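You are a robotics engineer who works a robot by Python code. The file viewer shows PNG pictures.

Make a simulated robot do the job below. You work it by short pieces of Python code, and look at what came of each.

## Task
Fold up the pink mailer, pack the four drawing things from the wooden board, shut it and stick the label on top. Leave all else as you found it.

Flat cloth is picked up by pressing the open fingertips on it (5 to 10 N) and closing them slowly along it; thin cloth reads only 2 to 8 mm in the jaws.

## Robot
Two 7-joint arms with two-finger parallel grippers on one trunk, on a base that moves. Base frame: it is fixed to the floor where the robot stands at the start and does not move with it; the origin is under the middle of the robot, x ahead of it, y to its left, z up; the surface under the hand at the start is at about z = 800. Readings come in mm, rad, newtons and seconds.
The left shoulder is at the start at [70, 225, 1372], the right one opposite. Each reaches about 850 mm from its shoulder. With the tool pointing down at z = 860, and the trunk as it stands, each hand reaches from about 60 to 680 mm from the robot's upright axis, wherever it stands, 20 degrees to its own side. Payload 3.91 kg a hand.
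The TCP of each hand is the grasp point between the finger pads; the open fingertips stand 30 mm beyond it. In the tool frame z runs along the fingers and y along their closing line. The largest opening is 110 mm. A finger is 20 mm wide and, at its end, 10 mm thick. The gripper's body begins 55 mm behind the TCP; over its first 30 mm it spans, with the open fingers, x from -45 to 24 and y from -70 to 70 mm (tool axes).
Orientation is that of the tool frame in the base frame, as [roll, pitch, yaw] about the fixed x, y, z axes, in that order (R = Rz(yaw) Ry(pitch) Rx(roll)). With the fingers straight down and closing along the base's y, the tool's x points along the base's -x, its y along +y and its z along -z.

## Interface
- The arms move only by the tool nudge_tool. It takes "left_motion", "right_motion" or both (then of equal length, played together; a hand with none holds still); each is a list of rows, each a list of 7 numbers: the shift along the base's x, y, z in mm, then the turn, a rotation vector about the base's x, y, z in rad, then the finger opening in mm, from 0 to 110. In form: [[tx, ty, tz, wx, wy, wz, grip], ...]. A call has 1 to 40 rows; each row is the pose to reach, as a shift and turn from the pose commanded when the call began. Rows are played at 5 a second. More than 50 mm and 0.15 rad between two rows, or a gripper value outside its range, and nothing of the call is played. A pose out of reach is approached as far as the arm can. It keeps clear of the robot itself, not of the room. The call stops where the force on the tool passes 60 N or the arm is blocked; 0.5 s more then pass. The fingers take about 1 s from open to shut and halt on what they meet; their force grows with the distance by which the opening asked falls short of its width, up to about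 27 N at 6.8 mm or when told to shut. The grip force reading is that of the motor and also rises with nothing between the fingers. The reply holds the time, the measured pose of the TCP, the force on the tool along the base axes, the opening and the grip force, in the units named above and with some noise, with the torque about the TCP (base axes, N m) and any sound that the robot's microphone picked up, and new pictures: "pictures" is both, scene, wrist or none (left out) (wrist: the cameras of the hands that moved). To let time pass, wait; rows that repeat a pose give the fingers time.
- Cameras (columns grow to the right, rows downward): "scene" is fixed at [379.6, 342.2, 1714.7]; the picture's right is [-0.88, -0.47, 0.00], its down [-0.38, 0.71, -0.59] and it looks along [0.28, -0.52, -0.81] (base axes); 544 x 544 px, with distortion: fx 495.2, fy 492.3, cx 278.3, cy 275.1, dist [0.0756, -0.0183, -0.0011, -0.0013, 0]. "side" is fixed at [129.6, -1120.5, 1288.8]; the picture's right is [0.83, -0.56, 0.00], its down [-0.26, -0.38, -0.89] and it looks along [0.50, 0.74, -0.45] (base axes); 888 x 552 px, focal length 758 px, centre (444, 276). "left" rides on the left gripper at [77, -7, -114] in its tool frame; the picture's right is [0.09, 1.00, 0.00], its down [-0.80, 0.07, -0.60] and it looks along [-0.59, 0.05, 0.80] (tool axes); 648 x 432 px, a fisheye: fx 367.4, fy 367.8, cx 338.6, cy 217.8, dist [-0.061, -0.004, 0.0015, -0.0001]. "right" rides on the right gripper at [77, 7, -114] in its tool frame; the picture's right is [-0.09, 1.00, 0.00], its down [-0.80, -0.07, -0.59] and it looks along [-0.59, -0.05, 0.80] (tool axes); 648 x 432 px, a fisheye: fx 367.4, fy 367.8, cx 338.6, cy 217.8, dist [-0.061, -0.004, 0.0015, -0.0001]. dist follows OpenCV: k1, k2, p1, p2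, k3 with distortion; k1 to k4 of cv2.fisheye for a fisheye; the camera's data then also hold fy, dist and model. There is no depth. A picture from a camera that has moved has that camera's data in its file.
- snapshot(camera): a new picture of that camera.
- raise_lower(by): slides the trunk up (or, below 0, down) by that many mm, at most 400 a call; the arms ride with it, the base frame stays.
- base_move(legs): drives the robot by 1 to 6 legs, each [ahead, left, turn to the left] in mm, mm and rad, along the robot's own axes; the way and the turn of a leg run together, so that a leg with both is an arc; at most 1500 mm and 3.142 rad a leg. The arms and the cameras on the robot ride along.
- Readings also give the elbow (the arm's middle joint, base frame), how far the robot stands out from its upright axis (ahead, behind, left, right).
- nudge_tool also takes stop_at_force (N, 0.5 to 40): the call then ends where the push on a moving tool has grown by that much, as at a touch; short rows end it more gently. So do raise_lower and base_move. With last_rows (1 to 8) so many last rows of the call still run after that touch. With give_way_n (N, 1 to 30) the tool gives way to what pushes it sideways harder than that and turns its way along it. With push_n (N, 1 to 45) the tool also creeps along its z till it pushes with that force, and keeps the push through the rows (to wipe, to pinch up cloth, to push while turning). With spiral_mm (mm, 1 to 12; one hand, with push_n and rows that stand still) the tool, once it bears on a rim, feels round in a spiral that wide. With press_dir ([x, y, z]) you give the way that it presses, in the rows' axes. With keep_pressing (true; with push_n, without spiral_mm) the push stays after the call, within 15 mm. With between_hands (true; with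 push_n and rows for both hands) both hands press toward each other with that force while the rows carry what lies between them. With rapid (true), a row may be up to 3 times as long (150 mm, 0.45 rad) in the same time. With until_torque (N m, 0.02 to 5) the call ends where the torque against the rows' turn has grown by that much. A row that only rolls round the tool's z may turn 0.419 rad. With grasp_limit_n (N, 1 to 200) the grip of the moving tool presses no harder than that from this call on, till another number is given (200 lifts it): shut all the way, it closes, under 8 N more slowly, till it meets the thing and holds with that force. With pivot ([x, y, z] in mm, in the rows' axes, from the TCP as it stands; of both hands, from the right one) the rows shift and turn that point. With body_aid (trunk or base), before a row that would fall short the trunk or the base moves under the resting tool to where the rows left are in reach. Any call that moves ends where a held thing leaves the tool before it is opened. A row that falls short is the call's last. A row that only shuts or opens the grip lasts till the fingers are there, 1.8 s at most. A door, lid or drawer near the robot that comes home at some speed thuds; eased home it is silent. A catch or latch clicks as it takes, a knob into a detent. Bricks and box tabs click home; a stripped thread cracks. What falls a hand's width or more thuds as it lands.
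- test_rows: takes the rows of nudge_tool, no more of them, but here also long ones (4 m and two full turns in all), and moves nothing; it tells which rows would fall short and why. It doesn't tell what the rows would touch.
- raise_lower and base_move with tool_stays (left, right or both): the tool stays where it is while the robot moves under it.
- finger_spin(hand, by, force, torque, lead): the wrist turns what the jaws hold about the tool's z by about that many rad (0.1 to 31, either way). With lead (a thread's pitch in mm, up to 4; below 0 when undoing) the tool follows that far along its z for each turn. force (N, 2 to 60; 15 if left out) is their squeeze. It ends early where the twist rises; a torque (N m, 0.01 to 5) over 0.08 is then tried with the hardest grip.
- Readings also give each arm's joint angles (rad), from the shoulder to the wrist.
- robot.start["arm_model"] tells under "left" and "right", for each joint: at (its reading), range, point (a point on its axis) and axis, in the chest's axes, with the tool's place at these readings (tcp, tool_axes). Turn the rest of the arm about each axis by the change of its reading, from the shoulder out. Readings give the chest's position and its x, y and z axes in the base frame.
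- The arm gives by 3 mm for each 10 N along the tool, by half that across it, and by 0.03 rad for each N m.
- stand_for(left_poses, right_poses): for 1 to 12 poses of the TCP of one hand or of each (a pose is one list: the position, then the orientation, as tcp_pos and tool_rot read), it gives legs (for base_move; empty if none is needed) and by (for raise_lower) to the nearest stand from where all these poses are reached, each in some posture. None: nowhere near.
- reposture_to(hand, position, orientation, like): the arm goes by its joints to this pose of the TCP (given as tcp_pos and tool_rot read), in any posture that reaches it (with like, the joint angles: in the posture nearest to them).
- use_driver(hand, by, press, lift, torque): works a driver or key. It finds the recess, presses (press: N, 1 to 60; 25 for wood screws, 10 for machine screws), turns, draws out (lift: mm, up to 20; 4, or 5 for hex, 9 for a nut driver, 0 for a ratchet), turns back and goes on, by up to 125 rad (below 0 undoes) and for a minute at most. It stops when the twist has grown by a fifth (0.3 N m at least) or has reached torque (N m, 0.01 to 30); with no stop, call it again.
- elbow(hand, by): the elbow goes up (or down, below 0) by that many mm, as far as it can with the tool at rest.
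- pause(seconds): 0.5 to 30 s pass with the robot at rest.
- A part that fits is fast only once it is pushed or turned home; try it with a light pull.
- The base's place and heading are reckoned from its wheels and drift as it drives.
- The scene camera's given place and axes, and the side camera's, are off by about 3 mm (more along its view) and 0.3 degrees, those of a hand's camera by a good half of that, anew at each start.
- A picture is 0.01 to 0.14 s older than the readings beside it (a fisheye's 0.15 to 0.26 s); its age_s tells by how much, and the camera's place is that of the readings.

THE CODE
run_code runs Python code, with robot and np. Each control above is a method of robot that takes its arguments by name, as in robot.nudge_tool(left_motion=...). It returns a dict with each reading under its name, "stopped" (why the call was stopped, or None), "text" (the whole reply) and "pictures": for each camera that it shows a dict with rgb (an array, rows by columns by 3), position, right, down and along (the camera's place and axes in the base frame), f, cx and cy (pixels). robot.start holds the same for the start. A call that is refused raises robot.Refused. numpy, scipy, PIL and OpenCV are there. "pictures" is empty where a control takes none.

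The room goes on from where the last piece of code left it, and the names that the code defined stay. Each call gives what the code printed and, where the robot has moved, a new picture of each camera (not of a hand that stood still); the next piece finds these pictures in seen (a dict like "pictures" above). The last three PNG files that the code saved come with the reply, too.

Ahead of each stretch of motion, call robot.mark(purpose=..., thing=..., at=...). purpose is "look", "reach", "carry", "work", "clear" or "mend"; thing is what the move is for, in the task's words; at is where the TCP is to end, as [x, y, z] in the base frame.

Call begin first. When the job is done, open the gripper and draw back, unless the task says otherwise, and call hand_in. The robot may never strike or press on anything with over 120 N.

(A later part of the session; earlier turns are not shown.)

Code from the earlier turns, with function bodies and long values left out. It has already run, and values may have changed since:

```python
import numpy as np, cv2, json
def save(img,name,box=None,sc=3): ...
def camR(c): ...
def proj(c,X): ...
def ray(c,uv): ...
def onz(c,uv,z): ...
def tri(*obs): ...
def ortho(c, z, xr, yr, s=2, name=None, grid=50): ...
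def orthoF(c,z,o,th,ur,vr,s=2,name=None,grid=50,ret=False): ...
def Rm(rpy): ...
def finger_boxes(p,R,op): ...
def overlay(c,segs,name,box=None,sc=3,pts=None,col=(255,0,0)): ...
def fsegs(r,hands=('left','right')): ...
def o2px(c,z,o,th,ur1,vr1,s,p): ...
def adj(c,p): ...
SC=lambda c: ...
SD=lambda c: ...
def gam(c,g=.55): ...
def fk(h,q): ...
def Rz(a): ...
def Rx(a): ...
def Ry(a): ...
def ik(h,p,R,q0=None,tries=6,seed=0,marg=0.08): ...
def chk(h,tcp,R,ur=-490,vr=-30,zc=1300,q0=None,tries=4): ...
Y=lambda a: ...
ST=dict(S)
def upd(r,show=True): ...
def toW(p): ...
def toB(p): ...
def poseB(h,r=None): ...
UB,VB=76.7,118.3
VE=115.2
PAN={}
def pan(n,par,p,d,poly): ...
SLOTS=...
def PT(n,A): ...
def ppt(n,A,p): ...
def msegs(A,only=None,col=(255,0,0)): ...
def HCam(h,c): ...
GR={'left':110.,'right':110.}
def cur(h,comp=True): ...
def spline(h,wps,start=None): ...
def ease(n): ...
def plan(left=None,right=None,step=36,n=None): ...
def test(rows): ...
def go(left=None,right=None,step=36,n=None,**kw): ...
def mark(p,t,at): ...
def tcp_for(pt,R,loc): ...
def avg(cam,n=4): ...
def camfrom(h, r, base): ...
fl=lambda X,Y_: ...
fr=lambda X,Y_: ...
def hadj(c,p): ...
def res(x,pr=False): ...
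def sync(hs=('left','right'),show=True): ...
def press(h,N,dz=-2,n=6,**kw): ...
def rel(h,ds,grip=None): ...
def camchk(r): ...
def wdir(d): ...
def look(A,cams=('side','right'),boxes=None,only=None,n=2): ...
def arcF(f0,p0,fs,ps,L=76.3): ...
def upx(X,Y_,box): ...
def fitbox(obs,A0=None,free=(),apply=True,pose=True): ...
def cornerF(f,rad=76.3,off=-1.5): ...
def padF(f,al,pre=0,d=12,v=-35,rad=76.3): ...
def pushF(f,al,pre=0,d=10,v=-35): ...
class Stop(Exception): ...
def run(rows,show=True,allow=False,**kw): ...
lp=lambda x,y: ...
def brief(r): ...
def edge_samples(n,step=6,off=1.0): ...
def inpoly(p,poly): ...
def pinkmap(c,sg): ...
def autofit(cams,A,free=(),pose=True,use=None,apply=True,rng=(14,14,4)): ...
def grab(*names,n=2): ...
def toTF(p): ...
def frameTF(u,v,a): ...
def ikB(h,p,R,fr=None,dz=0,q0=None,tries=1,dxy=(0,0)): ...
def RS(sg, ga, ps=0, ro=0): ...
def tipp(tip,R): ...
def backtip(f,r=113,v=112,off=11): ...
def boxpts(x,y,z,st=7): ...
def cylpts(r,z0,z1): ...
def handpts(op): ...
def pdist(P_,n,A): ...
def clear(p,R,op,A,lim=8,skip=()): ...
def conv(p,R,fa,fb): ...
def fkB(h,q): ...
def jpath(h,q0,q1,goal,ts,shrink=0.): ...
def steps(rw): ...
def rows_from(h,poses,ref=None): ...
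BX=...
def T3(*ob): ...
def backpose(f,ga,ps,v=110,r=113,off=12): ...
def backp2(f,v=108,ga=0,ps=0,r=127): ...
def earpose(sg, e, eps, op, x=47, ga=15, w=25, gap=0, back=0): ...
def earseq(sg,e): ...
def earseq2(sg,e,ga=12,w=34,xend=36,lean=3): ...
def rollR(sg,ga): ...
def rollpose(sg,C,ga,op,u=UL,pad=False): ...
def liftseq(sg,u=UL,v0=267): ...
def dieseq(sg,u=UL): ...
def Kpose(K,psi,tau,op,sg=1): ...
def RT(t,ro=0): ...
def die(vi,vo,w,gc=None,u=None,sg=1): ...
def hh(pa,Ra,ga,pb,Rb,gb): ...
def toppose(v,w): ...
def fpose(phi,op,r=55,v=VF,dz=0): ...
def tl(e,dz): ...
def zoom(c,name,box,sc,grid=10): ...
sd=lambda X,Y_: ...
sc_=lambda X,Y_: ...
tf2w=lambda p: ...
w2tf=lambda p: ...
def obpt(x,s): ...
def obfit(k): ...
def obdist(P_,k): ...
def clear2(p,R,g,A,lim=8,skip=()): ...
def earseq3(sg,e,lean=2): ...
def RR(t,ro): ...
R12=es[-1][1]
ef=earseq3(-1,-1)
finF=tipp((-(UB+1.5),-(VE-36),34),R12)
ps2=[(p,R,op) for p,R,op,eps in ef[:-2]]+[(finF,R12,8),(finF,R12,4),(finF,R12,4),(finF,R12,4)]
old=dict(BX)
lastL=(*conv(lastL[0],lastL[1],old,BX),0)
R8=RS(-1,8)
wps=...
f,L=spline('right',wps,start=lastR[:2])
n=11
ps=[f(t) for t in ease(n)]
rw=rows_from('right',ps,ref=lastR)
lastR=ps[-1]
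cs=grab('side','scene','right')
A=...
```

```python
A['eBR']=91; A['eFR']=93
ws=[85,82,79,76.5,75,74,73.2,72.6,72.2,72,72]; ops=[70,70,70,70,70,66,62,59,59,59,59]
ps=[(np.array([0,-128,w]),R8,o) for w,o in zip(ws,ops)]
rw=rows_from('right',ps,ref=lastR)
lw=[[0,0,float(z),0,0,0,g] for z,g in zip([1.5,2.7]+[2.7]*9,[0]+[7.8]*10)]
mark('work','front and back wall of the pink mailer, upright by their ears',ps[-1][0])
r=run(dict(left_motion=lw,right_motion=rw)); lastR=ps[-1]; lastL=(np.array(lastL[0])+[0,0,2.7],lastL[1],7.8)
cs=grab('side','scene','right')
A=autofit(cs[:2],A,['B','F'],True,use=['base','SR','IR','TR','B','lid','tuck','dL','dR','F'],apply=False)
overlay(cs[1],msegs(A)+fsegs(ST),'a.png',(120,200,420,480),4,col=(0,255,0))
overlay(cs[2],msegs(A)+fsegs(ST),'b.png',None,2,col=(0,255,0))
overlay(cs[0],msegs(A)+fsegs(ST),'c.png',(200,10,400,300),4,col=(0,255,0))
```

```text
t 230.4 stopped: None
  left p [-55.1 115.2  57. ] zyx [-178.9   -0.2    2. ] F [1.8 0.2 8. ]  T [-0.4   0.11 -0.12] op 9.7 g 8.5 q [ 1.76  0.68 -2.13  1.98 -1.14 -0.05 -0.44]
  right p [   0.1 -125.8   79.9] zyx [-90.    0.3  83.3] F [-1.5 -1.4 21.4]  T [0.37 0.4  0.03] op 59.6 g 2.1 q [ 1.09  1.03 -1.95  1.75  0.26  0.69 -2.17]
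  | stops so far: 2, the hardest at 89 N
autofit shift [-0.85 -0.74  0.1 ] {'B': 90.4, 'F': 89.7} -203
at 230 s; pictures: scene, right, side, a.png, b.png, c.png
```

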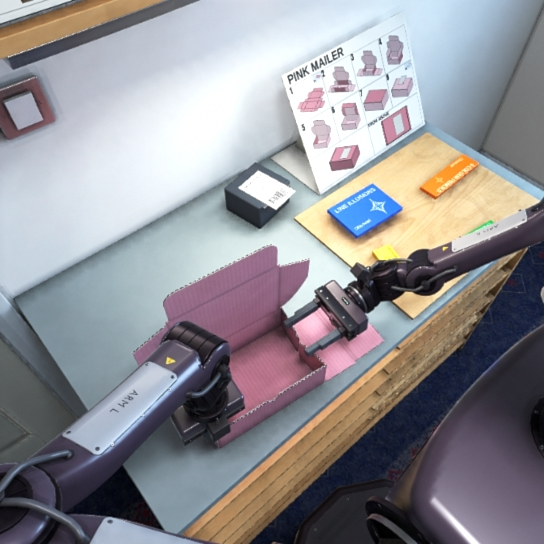

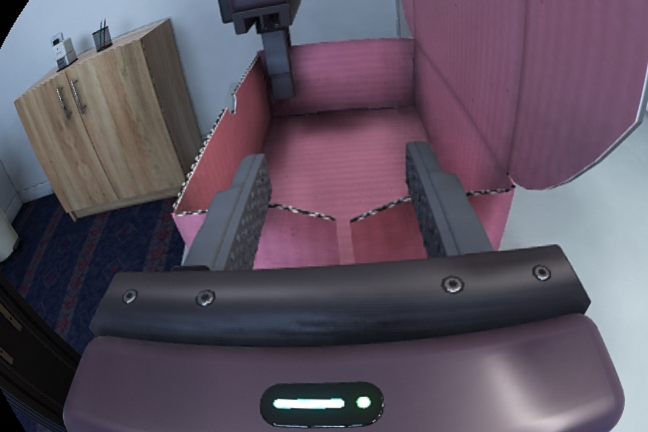

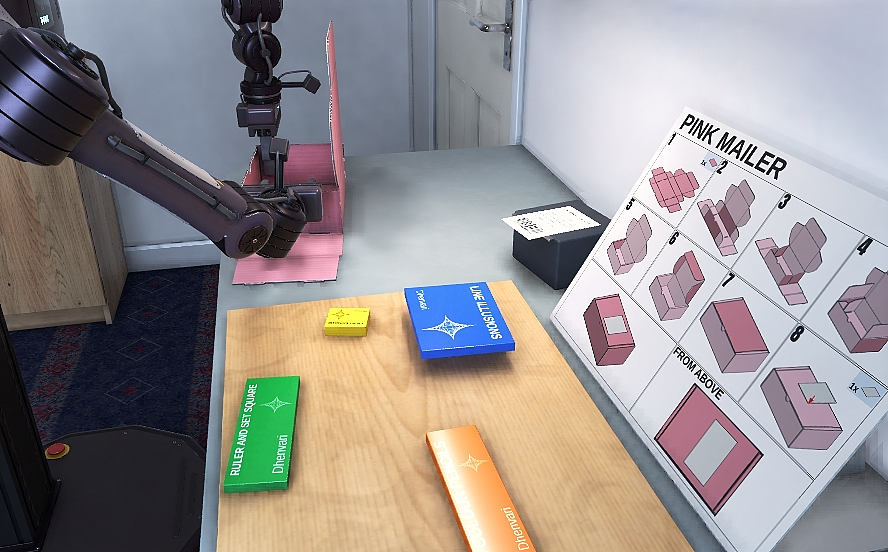

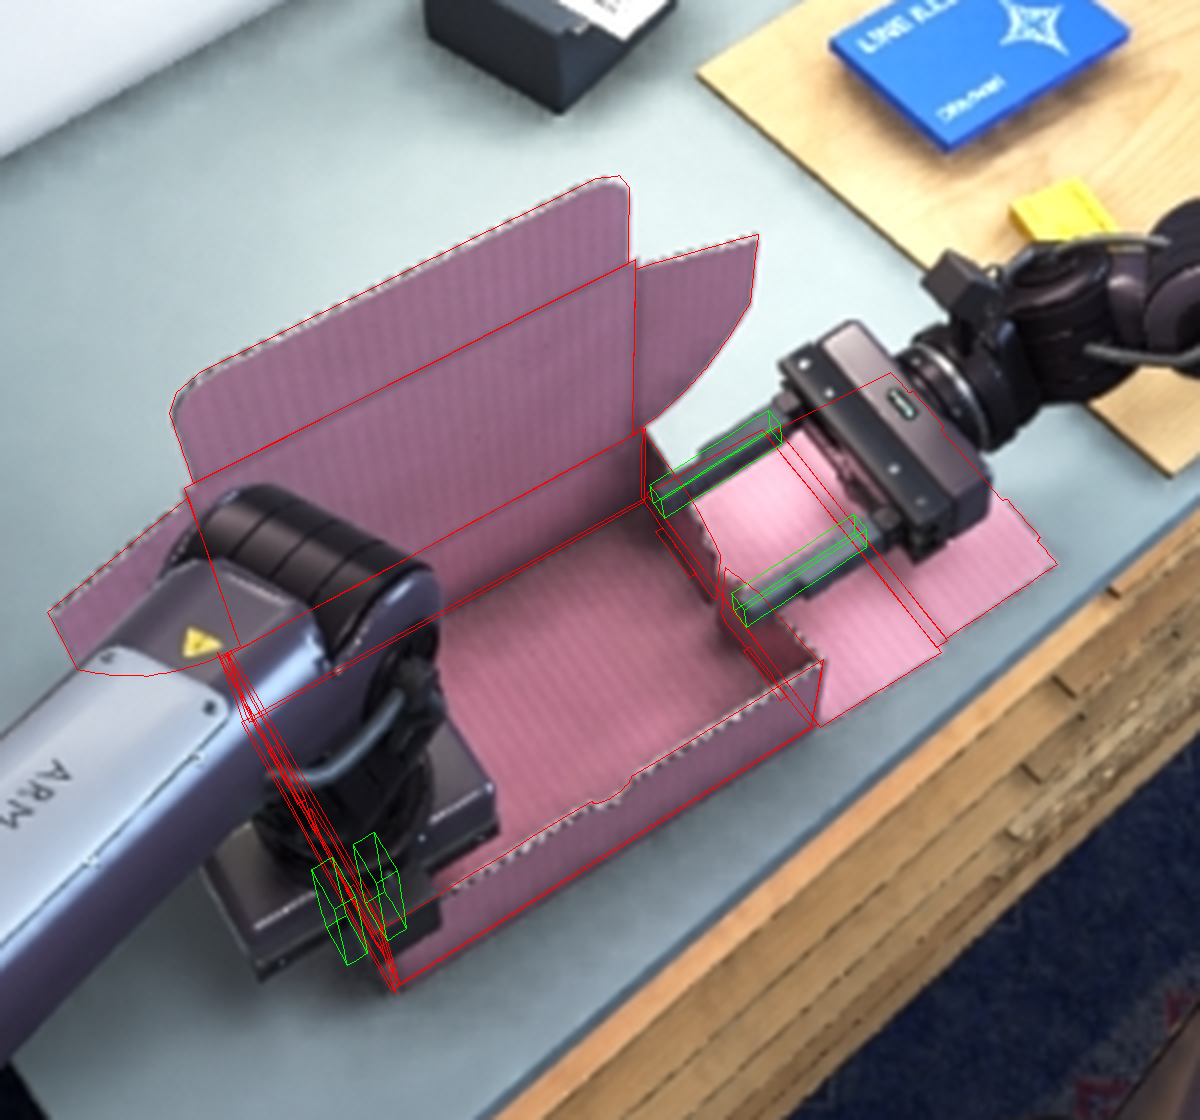

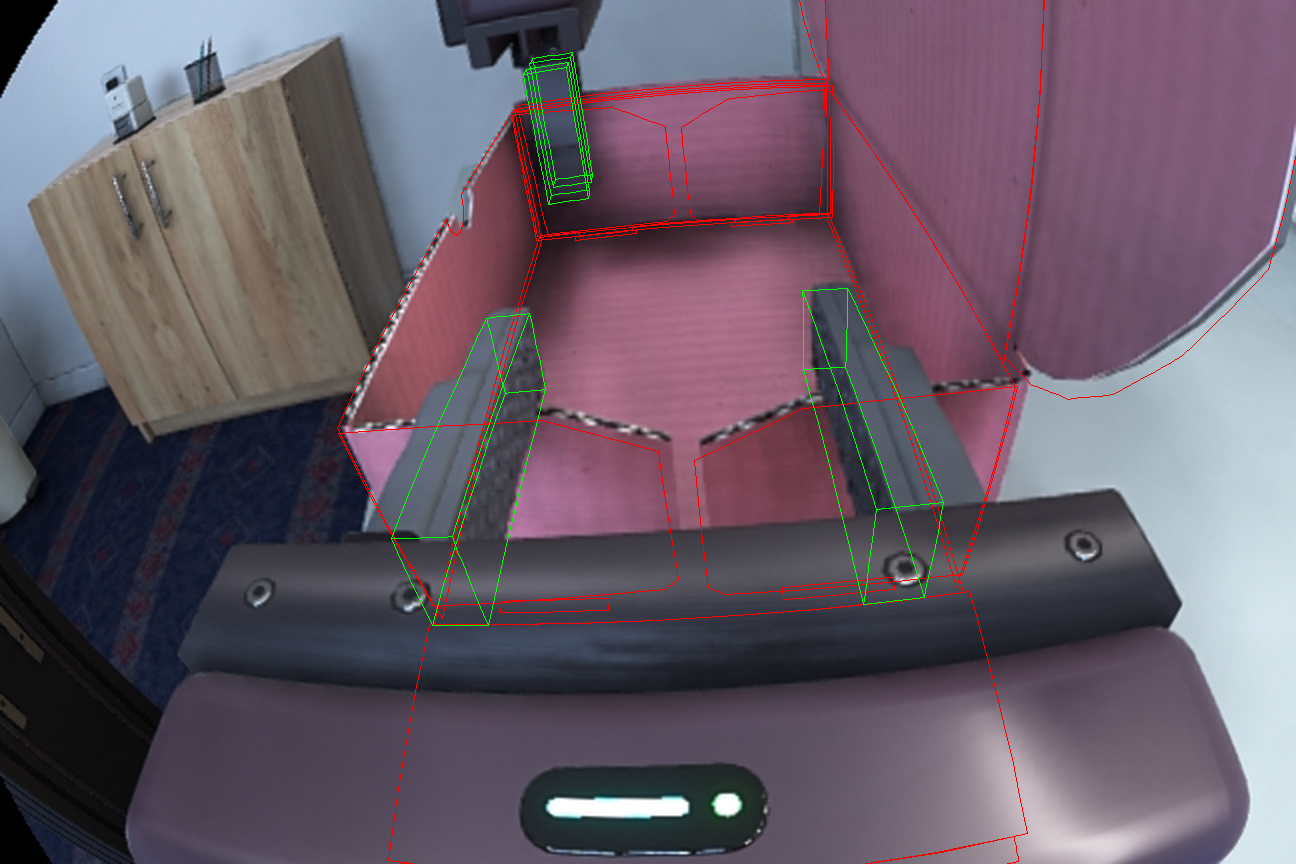

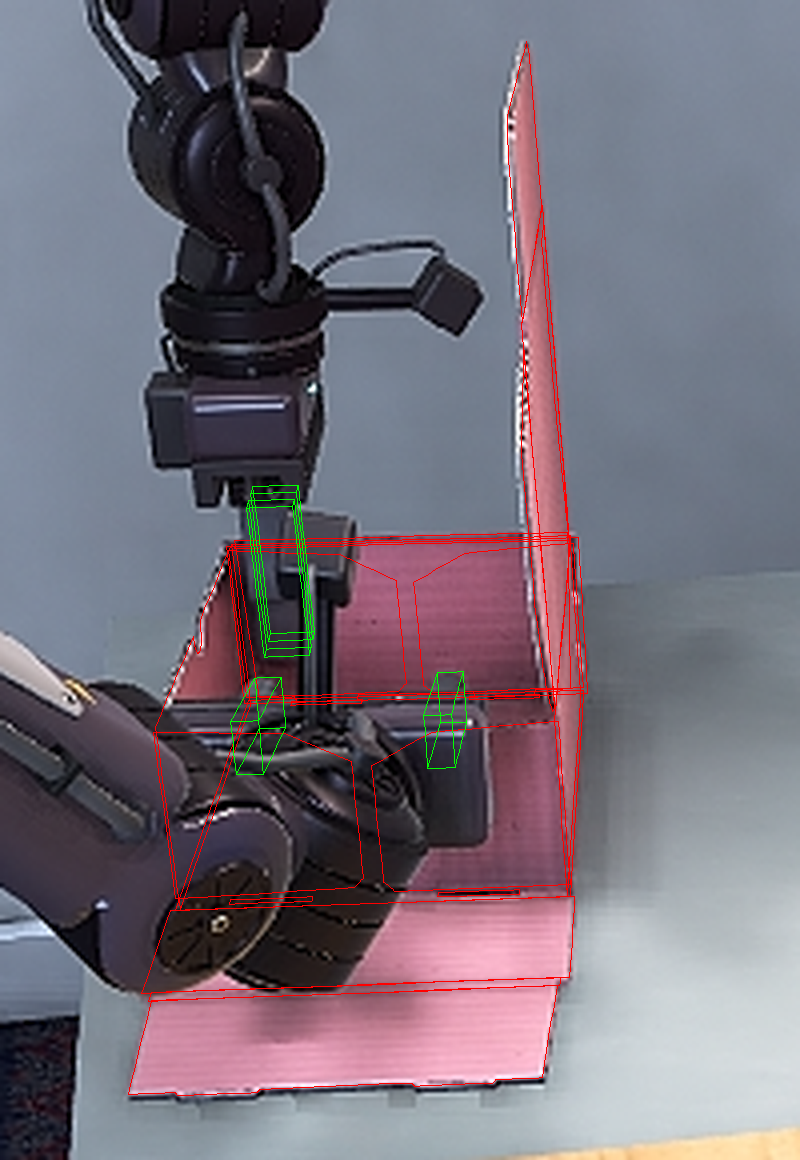

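```python
A['B']=90.3; A['F']=89.8
R18=RS(-1,18)
def top2(v,w,u=10,R=R18): return (tcp_for((u,v,w),R,(-9,0,29)),R,0)
pT=top2(112.5,82)
print(pT[0])
wps=[((0,-127,84),R8,59),((1,-110,100),RS(-1,10),55),((5,-20,112),RS(-1,14),25),(pT[0]+[0,-25,10],R18,0),pT]
f,L=spline('right',wps,start=lastR[:2]); n=11
ps=[(np.array(lastR[0]),R8,59)]+[f(t) for t in ease(n)]
pl,Rl=poseB('left')
for i,(p,R,g) in enumerate(ps): print(i,p.round(0),round(g),clear2(p,R,g,A,14),hh(p,R,g,pl,Rl,9))
p,R,g=top2(114,72,R=RS(-1,14)); print(clear2(p,R,g,A,20),hh(p,R,g,pl,Rl,9))
rw=rows_from('right',ps,ref=lastR); print(steps(rw)); print(robot.test_rows(right_motion=rw)['text'])
print(ikB('right',pT[0],R18))
```

```text
[10.   87.7  99.52]
0 [   0 -128   72] 59 [('f+', 'eBR', -1.3), ('f-', 'eFR', -1.3)] (160.7, 'f-', 'body')
1 [   0. -127.   82.] 59 [('f+', 'eBR', 0.7), ('f-', 'eFR', 0.3)] (158.2, 'f-', 'body')
2 [   1. -115.   98.] 56 [] (144.2, 'f-', 'body')
3 [  2. -92. 105.] 48 [] (121.8, 'f-', 'body')
4 [  3. -68. 109.] 40 [] (96.8, 'f-', 'body')
5 [  4. -41. 111.] 32 [('body', 'eBR', 13.3)] (70.8, 'f-', 'body')
6 [  5. -16. 112.] 24 [] (46.7, 'f-', 'body')
7 [  7.  10. 112.] 16 [('body', 'lid', 13.2), ('j6', 'dR', 12.4)] (27.2, 'f-', 'body')
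8 [  9.  35. 111.] 9 [('body', 'lid', 11.3), ('j6', 'dR', 10.4)] (24.6, 'f-', 'body')
9 [ 10.  60. 110.] 1 [('body', 'lid', 10.3), ('j6', 'lid', 10.9), ('j6', 'dR', 9.3)] (25.4, 'f-', 'body')
10 [ 10.  79. 104.] 0 [('f+', 'TL', 11.7), ('f+', 'IL', 10.9), ('f-', 'TL', 11.7), ('f-', 'IL', 10.9), ('body', 'lid', 10.3), ('j6', 'lid', 9.4), ('j6', 'dR', 9.6)] (25.7, 'body', 'body')
11 [ 10.  88. 100.] 0 [('f+', 'eBL', 13.9), ('f+', 'SL', 8.2), ('f+', 'TL', 2.4), ('f+', 'IL', 3.6), ('f-', 'SL', 8.2), ('f-', 'TL', 2.4), ('f-', 'IL', 3.6), ('body', 'lid', 10.4), ('j6', 'lid', 9.5), ('j6', 'dR', 10.9)] (16.8, 'body', 'body')
[('f+', 'eBL', 5.2), ('f+', 'SL', 1.7), ('f+', 'TL', -1.2), ('f+', 'IL', -1.3), ('f-', 'eFL', 14.5), ('f-', 'eBL', 10.5), ('f-', 'SL', 1.7), ('f-', 'TL', -1.2), ('f-', 'IL', -1.3), ('body', 'B', 12.7), ('body', 'lid', 10.7), ('j6', 'lid', 9.9), ('j6', 'eBR', 17.3), ('j6', 'dR', 10.9)] (19.5, 'body', 'body')
(np.float64(26.38519045668997), np.float64(0.027038565062181226))
every row is in reach
(np.float64(6.0768509580823445e-05), array([ 1.02,  0.52, -1.59,  1.63, -0.18,  0.18, -2.16]), array([[-346.44, -253.3 ,  411.68],
       [-336.64, -322.61,  411.74],
       [-264.66, -357.94,  370.81],
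       [ -90.8 , -422.02,  269.88],
       [  -4.84, -161.59,  189.96],
       [   6.13,  -93.61,  160.16],
       [   6.11,  -41.29,  143.18]]))
at 230 s; pictures: scene, side
```

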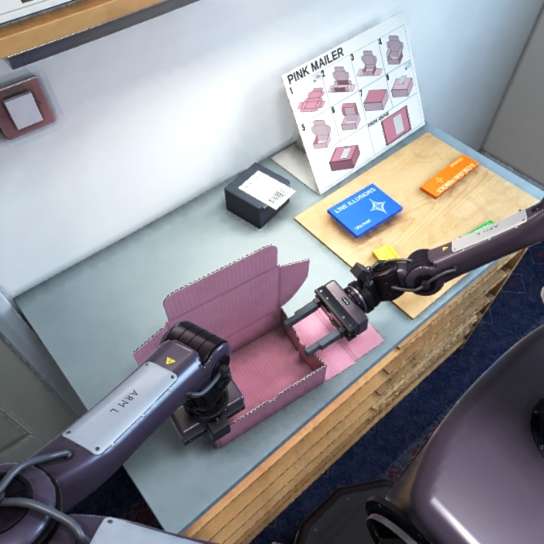

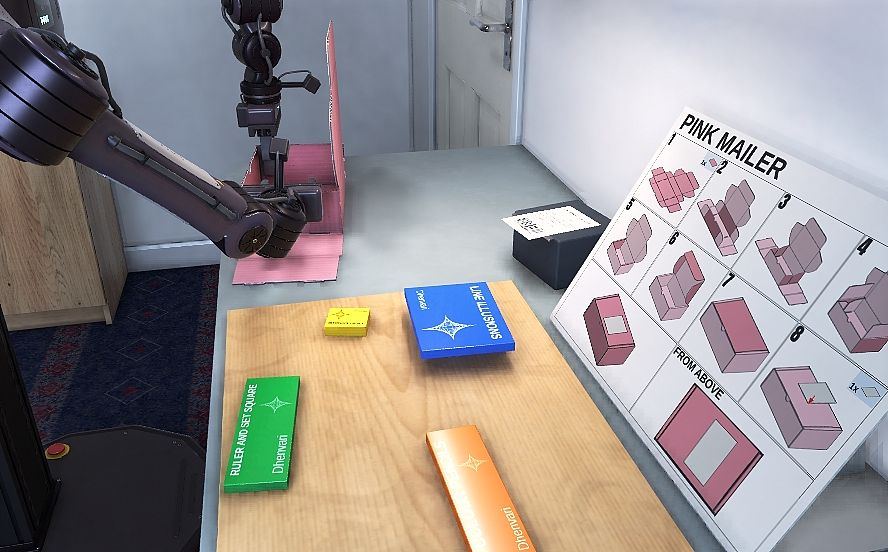

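```python
R15=RS(-1,15)
pT=top2(112.3,81.5,u=8,R=R15)
wps=[((0,-127,84),R8,59),((1,-110,100),RS(-1,10),52),((4,-40,113),R15,22),((7,20,110),R15,0),(pT[0]+[0,-22,5],R15,0),pT]
f,L=spline('right',wps,start=lastR[:2]); n=11
ps=[(np.array(lastR[0]),R8,59),(np.array(lastR[0])+[0,0,2],R8,59)]+[f(t) for t in ease(n)]
for i,(p,R,g) in enumerate(ps): print(i,p.round(0),round(g),clear2(p,R,g,A,11),hh(p,R,g,pl,Rl,9))
rw=rows_from('right',ps,ref=lastR)
lw=[[0,0,0,0,0,0,0]]*len(rw)
mark('reach','top of the left wall of the pink mailer',pT[0])
r=run(dict(left_motion=lw,right_motion=rw)); lastR=ps[-1]; lastL=(lastL[0],lastL[1],0)
cs=grab('side','scene','right','left')
A=autofit(cs[:2],A,['B','F'],True,use=['base','SR','IR','TR','B','lid','tuck','dL','dR','F'],apply=False)
overlay(cs[2],msegs(A,['SL','TL','IL','base','F','B'])+fsegs(ST),'b.png',(150,0,520,250),3.6,col=(0,255,0))
overlay(cs[3],msegs(A,['SL','TL','IL'])+fsegs(ST),'c.png',(200,0,500,200),4.5,col=(0,255,0))
```

```text
0 [   0 -128   72] 59 [('f+', 'eBR', -1.3), ('f-', 'eFR', -1.3)] (160.7, 'f-', 'body')
1 [   0 -128   74] 59 [('f+', 'eBR', -1.3), ('f-', 'eFR', -1.3)] (160.3, 'f-', 'body')
2 [   0. -127.   82.] 59 [('f+', 'eBR', 0.6), ('f-', 'eFR', 0.2)] (158.3, 'f-', 'body')
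3 [   1. -115.   98.] 54 [] (144.4, 'f-', 'body')
4 [  2. -93. 106.] 44 [] (121.9, 'f-', 'body')
5 [  3. -67. 111.] 33 [] (96.7, 'f-', 'body')
6 [  4. -42. 113.] 23 [] (71.9, 'f-', 'body')
7 [  5. -17. 112.] 14 [] (49.5, 'f-', 'body')
8 [  7.   8. 111.] 4 [] (32.3, 'f-', 'body')
9 [  7.  33. 109.] 0 [] (27.3, 'f-', 'body')
10 [  8.  57. 104.] 0 [] (23.9, 'f-', 'body')
11 [  8.  77. 100.] 0 [('f+', 'TL', 10.6), ('f+', 'IL', 9.4), ('f-', 'TL', 10.6), ('f-', 'IL', 9.4)] (23.9, 'f-', 'body')
12 [ 8. 87. 98.] 0 [('f+', 'SL', 7.9), ('f+', 'TL', 1.9), ('f+', 'IL', 3.2), ('f-', 'SL', 7.9), ('f-', 'TL', 1.9), ('f-', 'IL', 3.2)] (19.9, 'body', 'body')
t 234.2 stopped: None
  left p [-55.2 115.3  57.1] zyx [-179.3   -0.4    1. ] F [-0.4 -1.6  6.8]  T [-0.9  -0.09 -0.2 ] op 9.0 g 27.2 q [ 1.76  0.7  -2.12  2.   -1.13 -0.05 -0.45]
  right p [ 8.8 86.  97.8] zyx [-90.1   0.1  74.8] F [0.  0.1 0.2]  T [-0.02 -0.01  0.  ] op 0.0 g 20.9 q [ 1.16  0.5  -1.84  1.62  0.08  0.22 -2.04]
  | stops so far: 2, the hardest at 89 N
autofit shift [-0.85 -0.56  0.1 ] {'B': 90.4, 'F': 90.0} -204
at 234 s; pictures: scene, right, side, b.png, c.png
```

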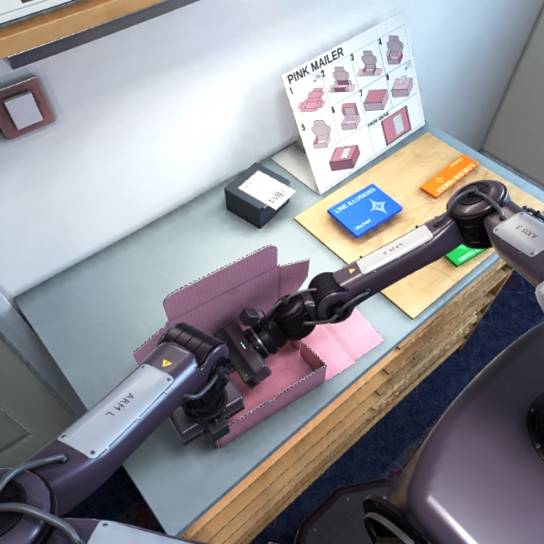

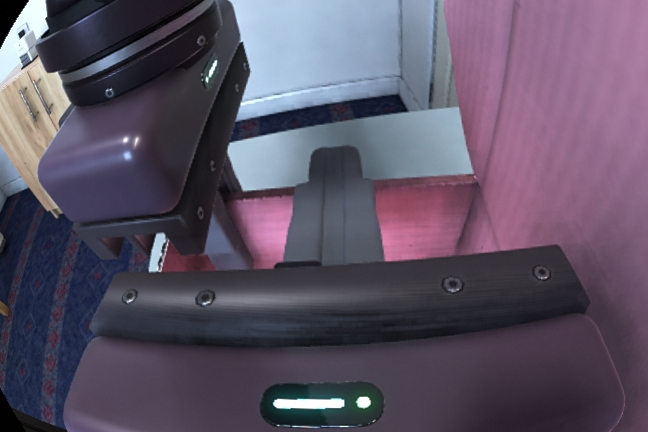

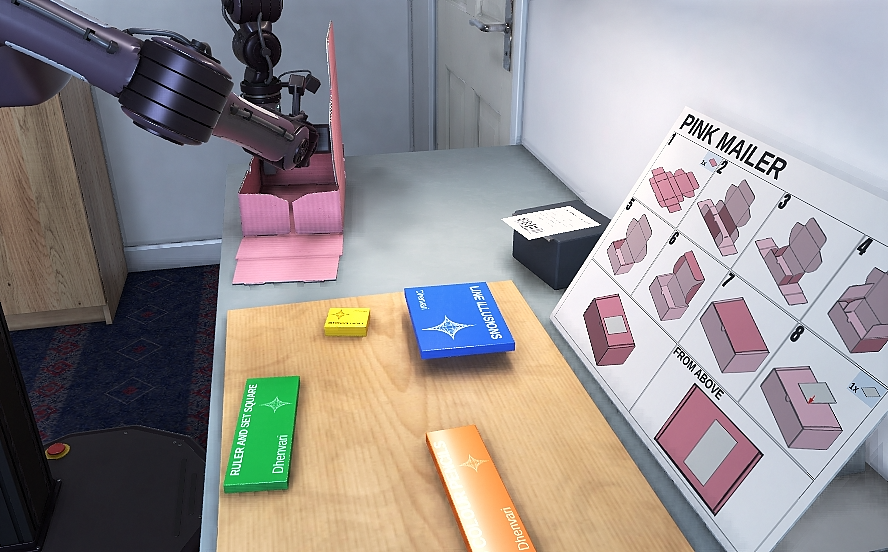

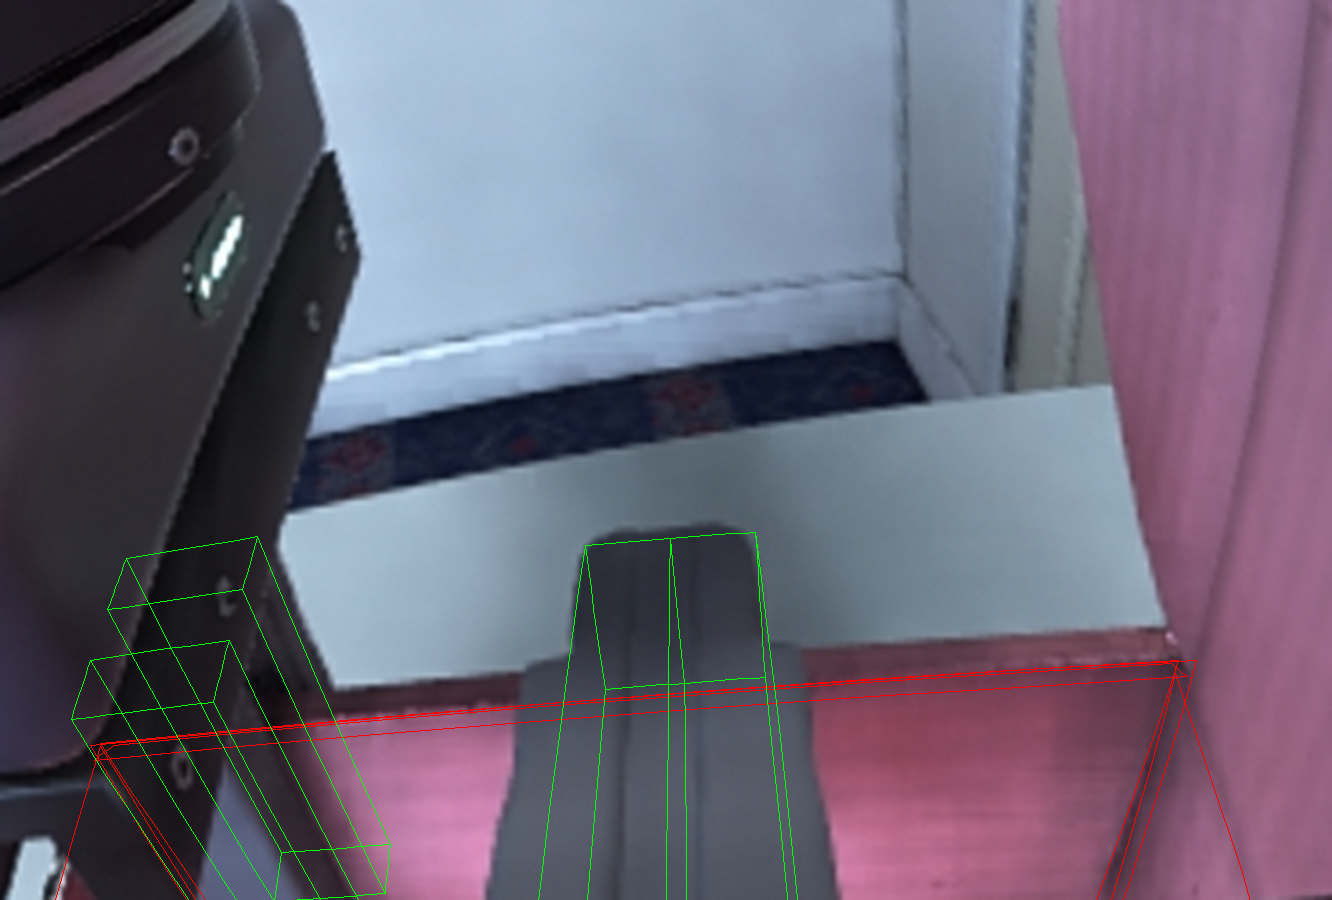

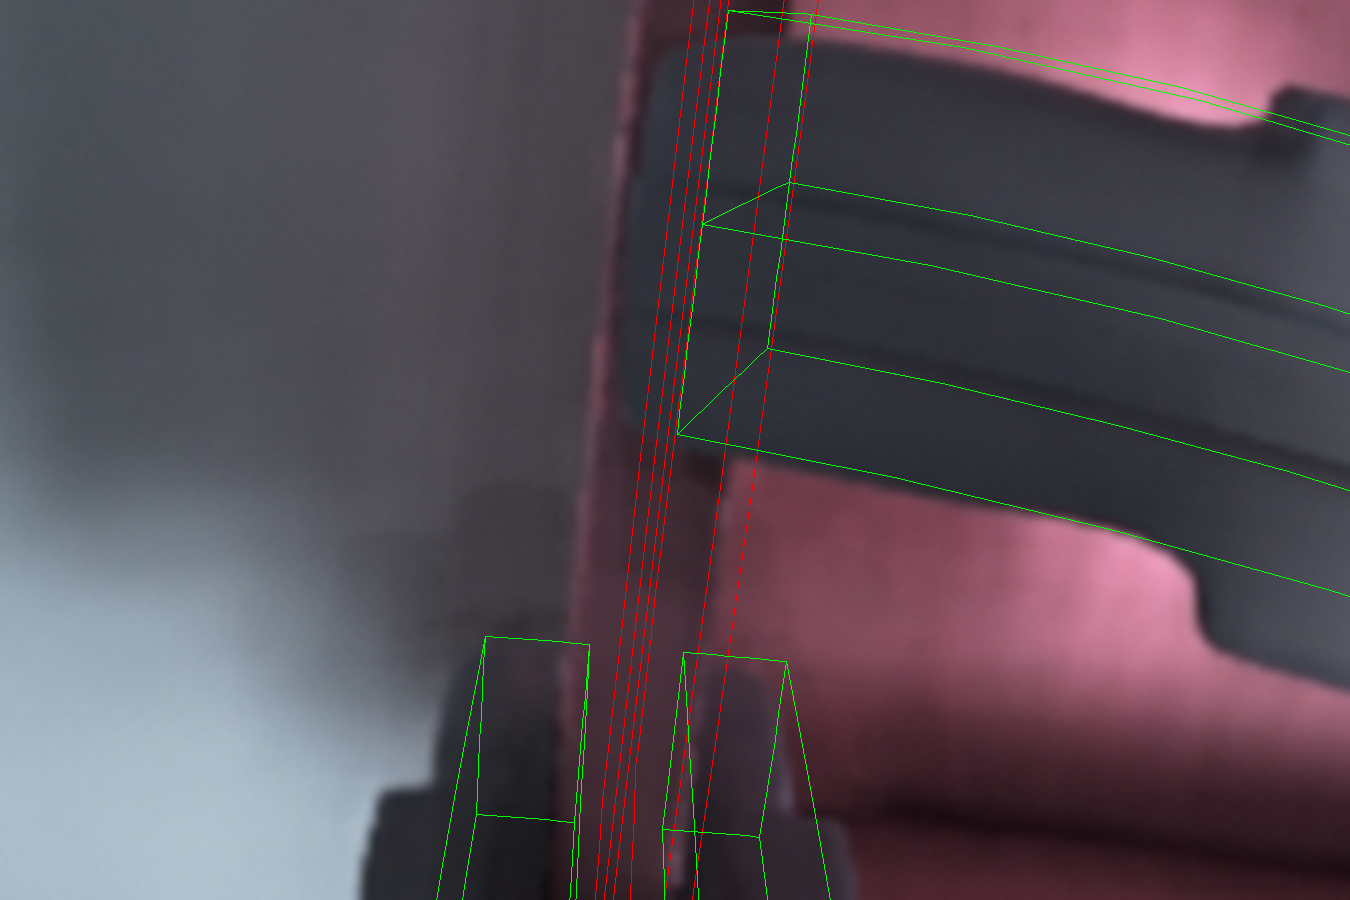

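```python
ds=[(0,1,-2),(0,1,-4),(0,1,-6),(0,1,-8),(0,1,-10),(0,1,-12),(0,.8,-14),(0,.6,-16),(0,.4,-18),(0,.4,-18)]
rows=rel('right',ds,0); rows['left_motion']=[[0,0,0,0,0,0,g] for g in [0,0,0,7.8,7.8,7.8,7.8,7.8,7.8,7.8]]
mark('work','top of the left wall of the pink mailer',np.array(lastR[0])+[0,1,-6])
r=run(rows,stop_at_force=38); lastL=(lastL[0],lastL[1],7.8)
if not r['stopped']: lastR=(np.array(lastR[0])+ds[-1],lastR[1],0)
cs=grab('side','scene','right','left')
A=autofit(cs[:2],A,['B','F'],True,use=['base','SR','IR','TR','B','lid','tuck','dL','dR','F'],apply=False)
zoom(cs[2],'b.png',(150,0,520,250),3.6); zoom(cs[3],'c.png',(200,0,500,200),4.5)
p,R=poseB('right'); print('tip',p+R@[-9,0,29])
```

```text
t 236.4 stopped: None
  left p [-55.1 114.9  56. ] zyx [-178.9   -0.4    2.3] F [1.8 0.2 5.6]  T [-0.43  0.08 -0.09] op 10.3 g 9.2 q [ 1.76  0.68 -2.13  1.98 -1.14 -0.06 -0.44]
  right p [ 7.5 88.2 92.3] zyx [-89.6   0.3  77.1] F [-1.8 -3.4 23.6]  T [0.58 0.03 0.06] op 0.0 g 21.6 q [ 1.13  0.48 -1.84  1.58  0.12  0.26 -2.06]
  | stops so far: 2, the hardest at 89 N
autofit shift [-0.93 -0.58  0.12] {'B': 90.4, 'F': 90.1} -203
tip [  7.39 114.46  77.01]
at 237 s; pictures: scene, right, side, b.png, c.png
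```

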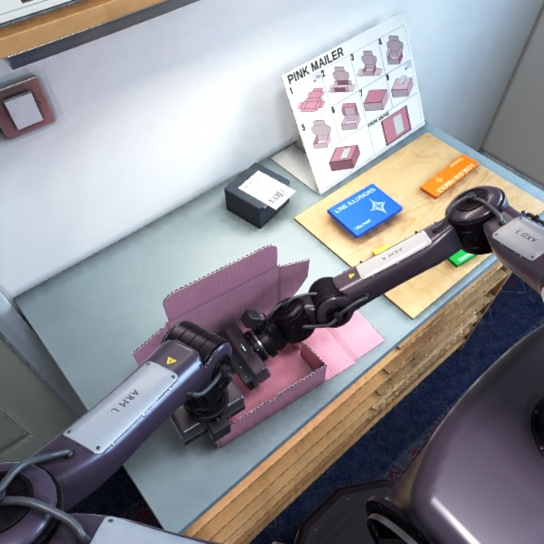

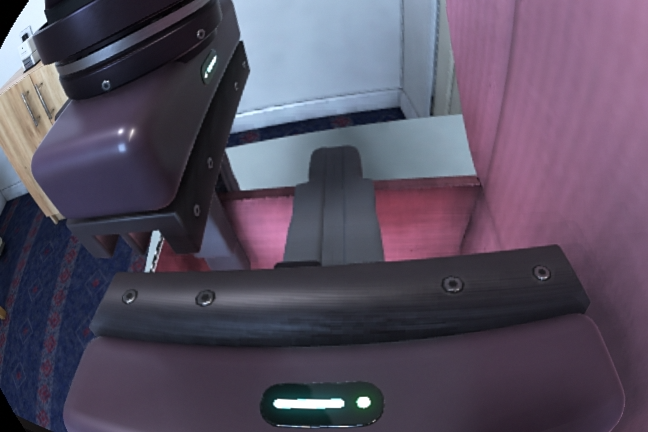

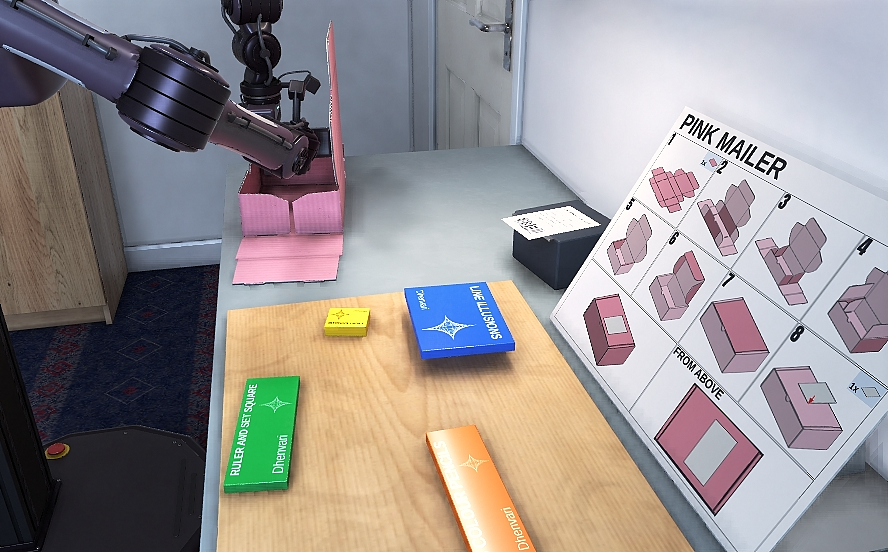

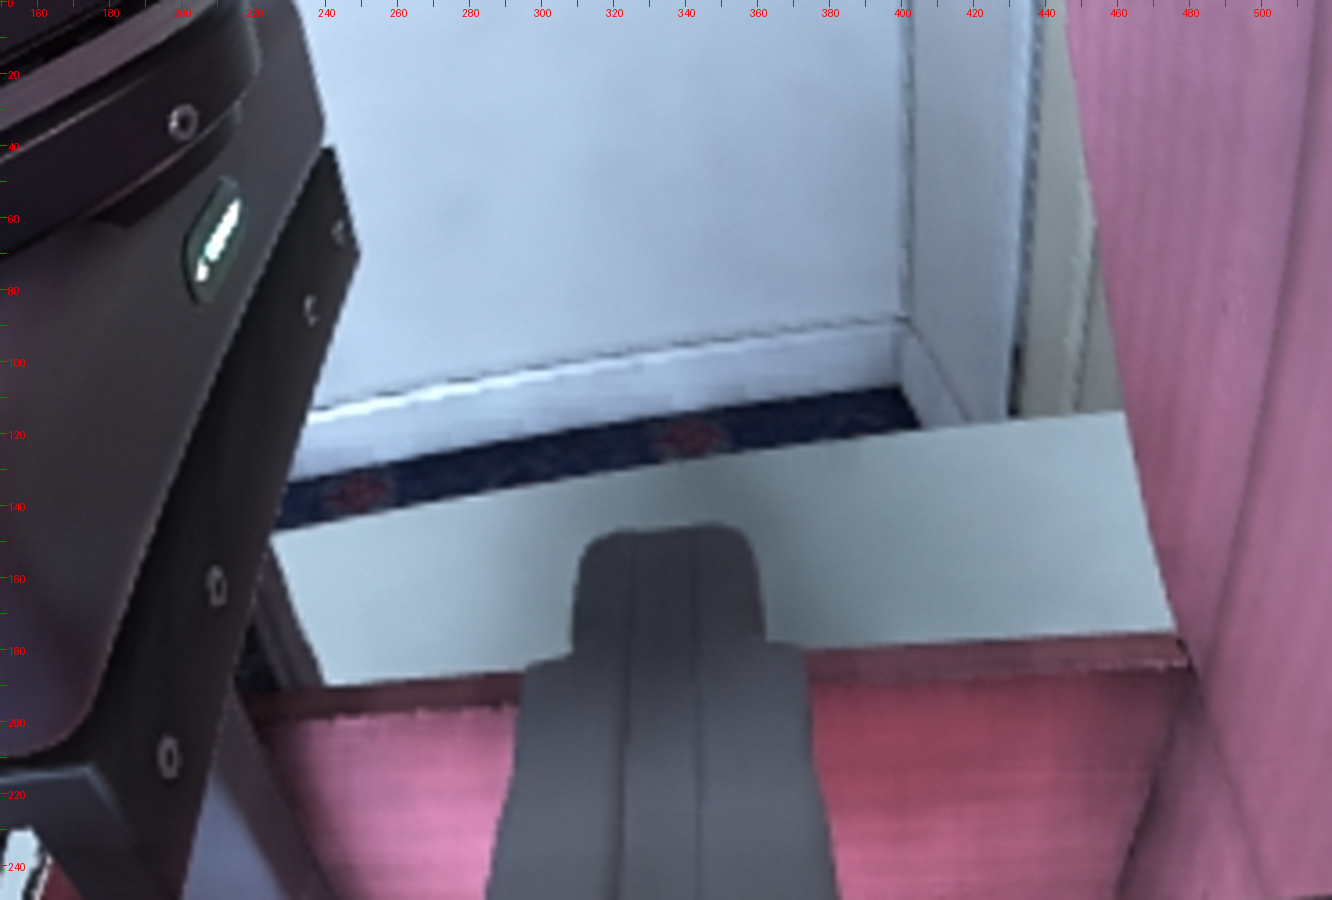

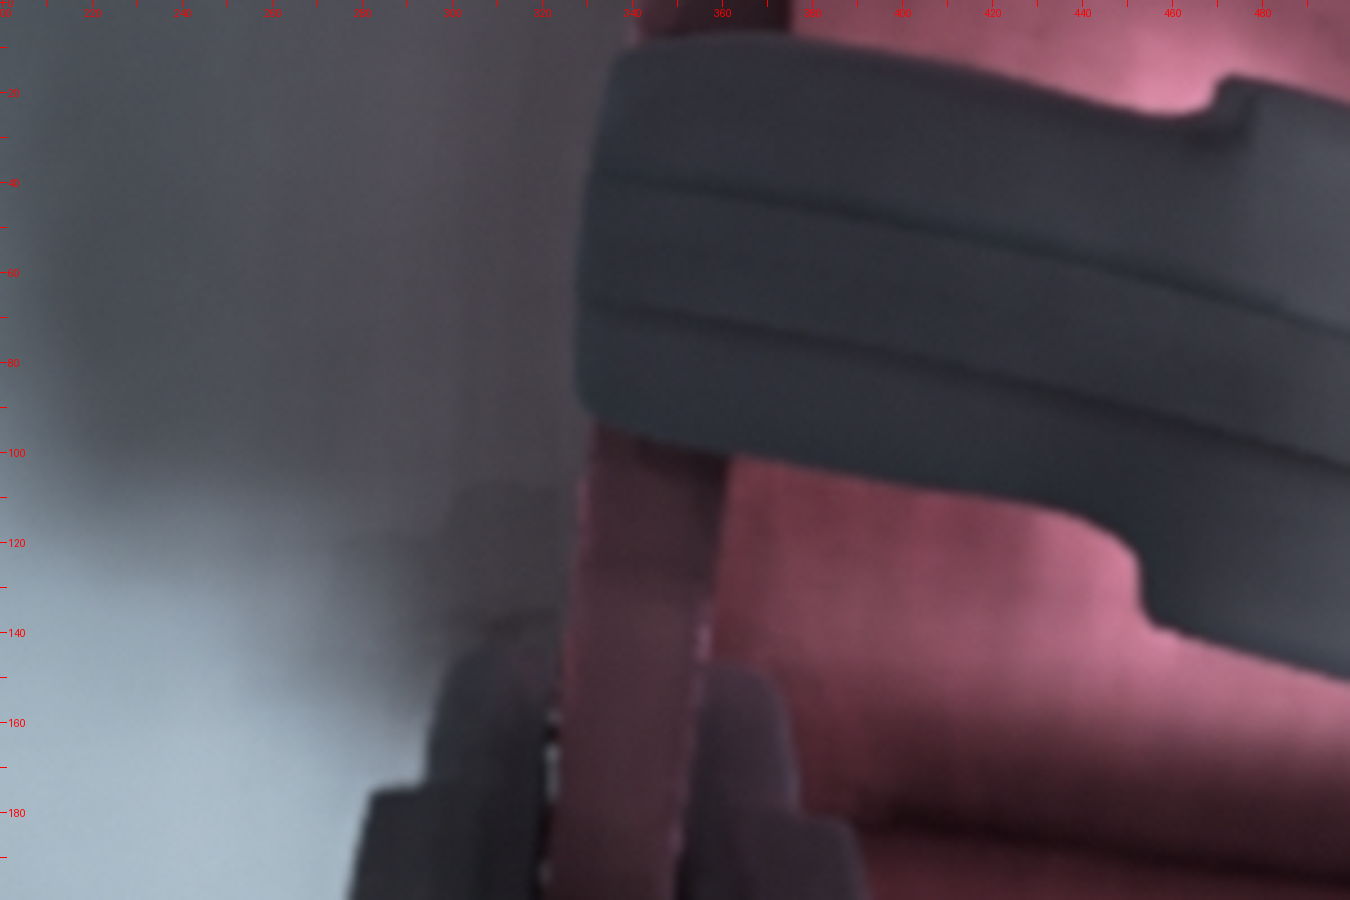

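```python
ds=[(0,-.2*k,-1.35*k) for k in range(1,8)]; ds+=[ds[-1]]*2
rows=rel('right',ds,0); rows['left_motion']=[[0,0,-min(4.5,.9*(k+1)),0,0,0,7.8] for k in range(len(ds))]
r=run(rows,stop_at_force=26)
if not r['stopped']: lastR=(np.array(lastR[0])+ds[-1],lastR[1],0); lastL=(np.array(lastL[0])+[0,0,-4.5],lastL[1],7.8)
cs=grab('side','scene','right','left')
A=autofit(cs[:2],A,['B','F'],True,use=['base','SR','IR','TR','B','lid','tuck','dL','dR','F'],apply=False)
zoom(cs[2],'b.png',(150,0,520,250),3.6); zoom(cs[3],'c.png',(200,0,500,200),4.5)
p,R=poseB('right'); print('tip',p+R@[-9,0,29]); print(r['text']); print(SLOTS)
```

```text
t 238.5 stopped: None
  left p [-56.6 114.9  53.3] zyx [-179.    -0.5    2.3] F [ 0.8  3.2 13.3] Fm [-0.45  3.07 14.17] T [-0.4   0.05 -0.14] op 10.4 g 9.8 q [ 1.75  0.68 -2.13  1.97 -1.14 -0.06 -0.44]
  right p [ 7.6 87.5 92. ] zyx [-89.2   0.3  78.6] F [-3.  -3.2 37.6] Fm [-2.26 -3.3  37.68] T [0.93 0.05 0.01] op 0.0 g 21.2 q [ 1.11  0.48 -1.84  1.55  0.14  0.28 -2.07]
  | heard: click, click
  | stops so far: 2, the hardest at 89 N
autofit shift [-0.96 -0.57  0.13] {'B': 90.4, 'F': 90.1} -203
tip [  7.59 114.14  77.4 ]
time: 238.5
left_tcp_pos: [615.2, 143.7, 855.3]
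left_tool_rot: [-3.101, -0.01, -0.492]
left_contact_force: [2.3, 2.4, 13.3]
left_mean force: [1.1, 2.9, 14.17]
left_ft_torque: [-0.32, 0.24, -0.14]
left_opening: 10.4
left_grasp_force: 9.8
left_joint angles: [1.754, 0.677, -2.128, 1.972, -1.14, -0.059, -0.445]
left_elbow: [610.5, 390.6, 1245.9]
right_tcp_pos: [657.9, 88.4, 894.0]
right_tool_rot: [3.079, -1.371, 1.131]
right_contact_force: [-4.2, -1.3, 37.6]
right_mean force: [-3.58, -1.78, 37.68]
right_ft_torque: [0.84, -0.41, 0.01]
right_opening: 0.0
right_grasp_force: 21.2
right_joint angles: [1.114, 0.478, -1.836, 1.553, 0.141, 0.284, -2.07]
right_elbow: [343.6, -305.1, 1087.5]
left joints allow a turn about the tool's z of: [2.618, -3.491]
right joints allow a turn about the tool's z of: [6.109, -1.396]
trunk travel left (down, up): [-709.0, 231.0]
robot x, y, heading: [176.1, 127.6, -0.371]
stands out: [515.0, 265.0, 474.0, 421.0]
chest position: [172.9, 130.6, 1212.9]
chest axes: [[0.9327, -0.3608, 0.001], [0.3608, 0.9327, 0.0011], [-0.0014, -0.0007, 1.0]]
heard: click, click
stops so far: 2, the hardest at 89 N
[array([[ 24.5, 110. ,   0. ],
       [ 56.5, 110. ,   0. ],
       [ 56.5, 114.2,   0. ],
       [ 24.5, 114.2,   0. ]]), array([[  24.5, -110. ,    0. ],
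       [  56.5, -110. ,    0. ],
       [  56.5, -114.2,    0. ],
       [  24.5, -114.2,    0. ]]), array([[-24.5, 110. ,   0. ],
       [-56.5, 110. ,   0. ],
       [-56.5, 114.2,   0. ],
       [-24.5, 114.2,   0. ]]), array([[ -24.5, -110. ,    0. ],
       [ -56.5, -110. ,    0. ],
       [ -56.5, -114.2,    0. ],
       [ -24.5, -114.2,    0. ]])]
at 239 s; pictures: scene, side, b.png, c.png
```

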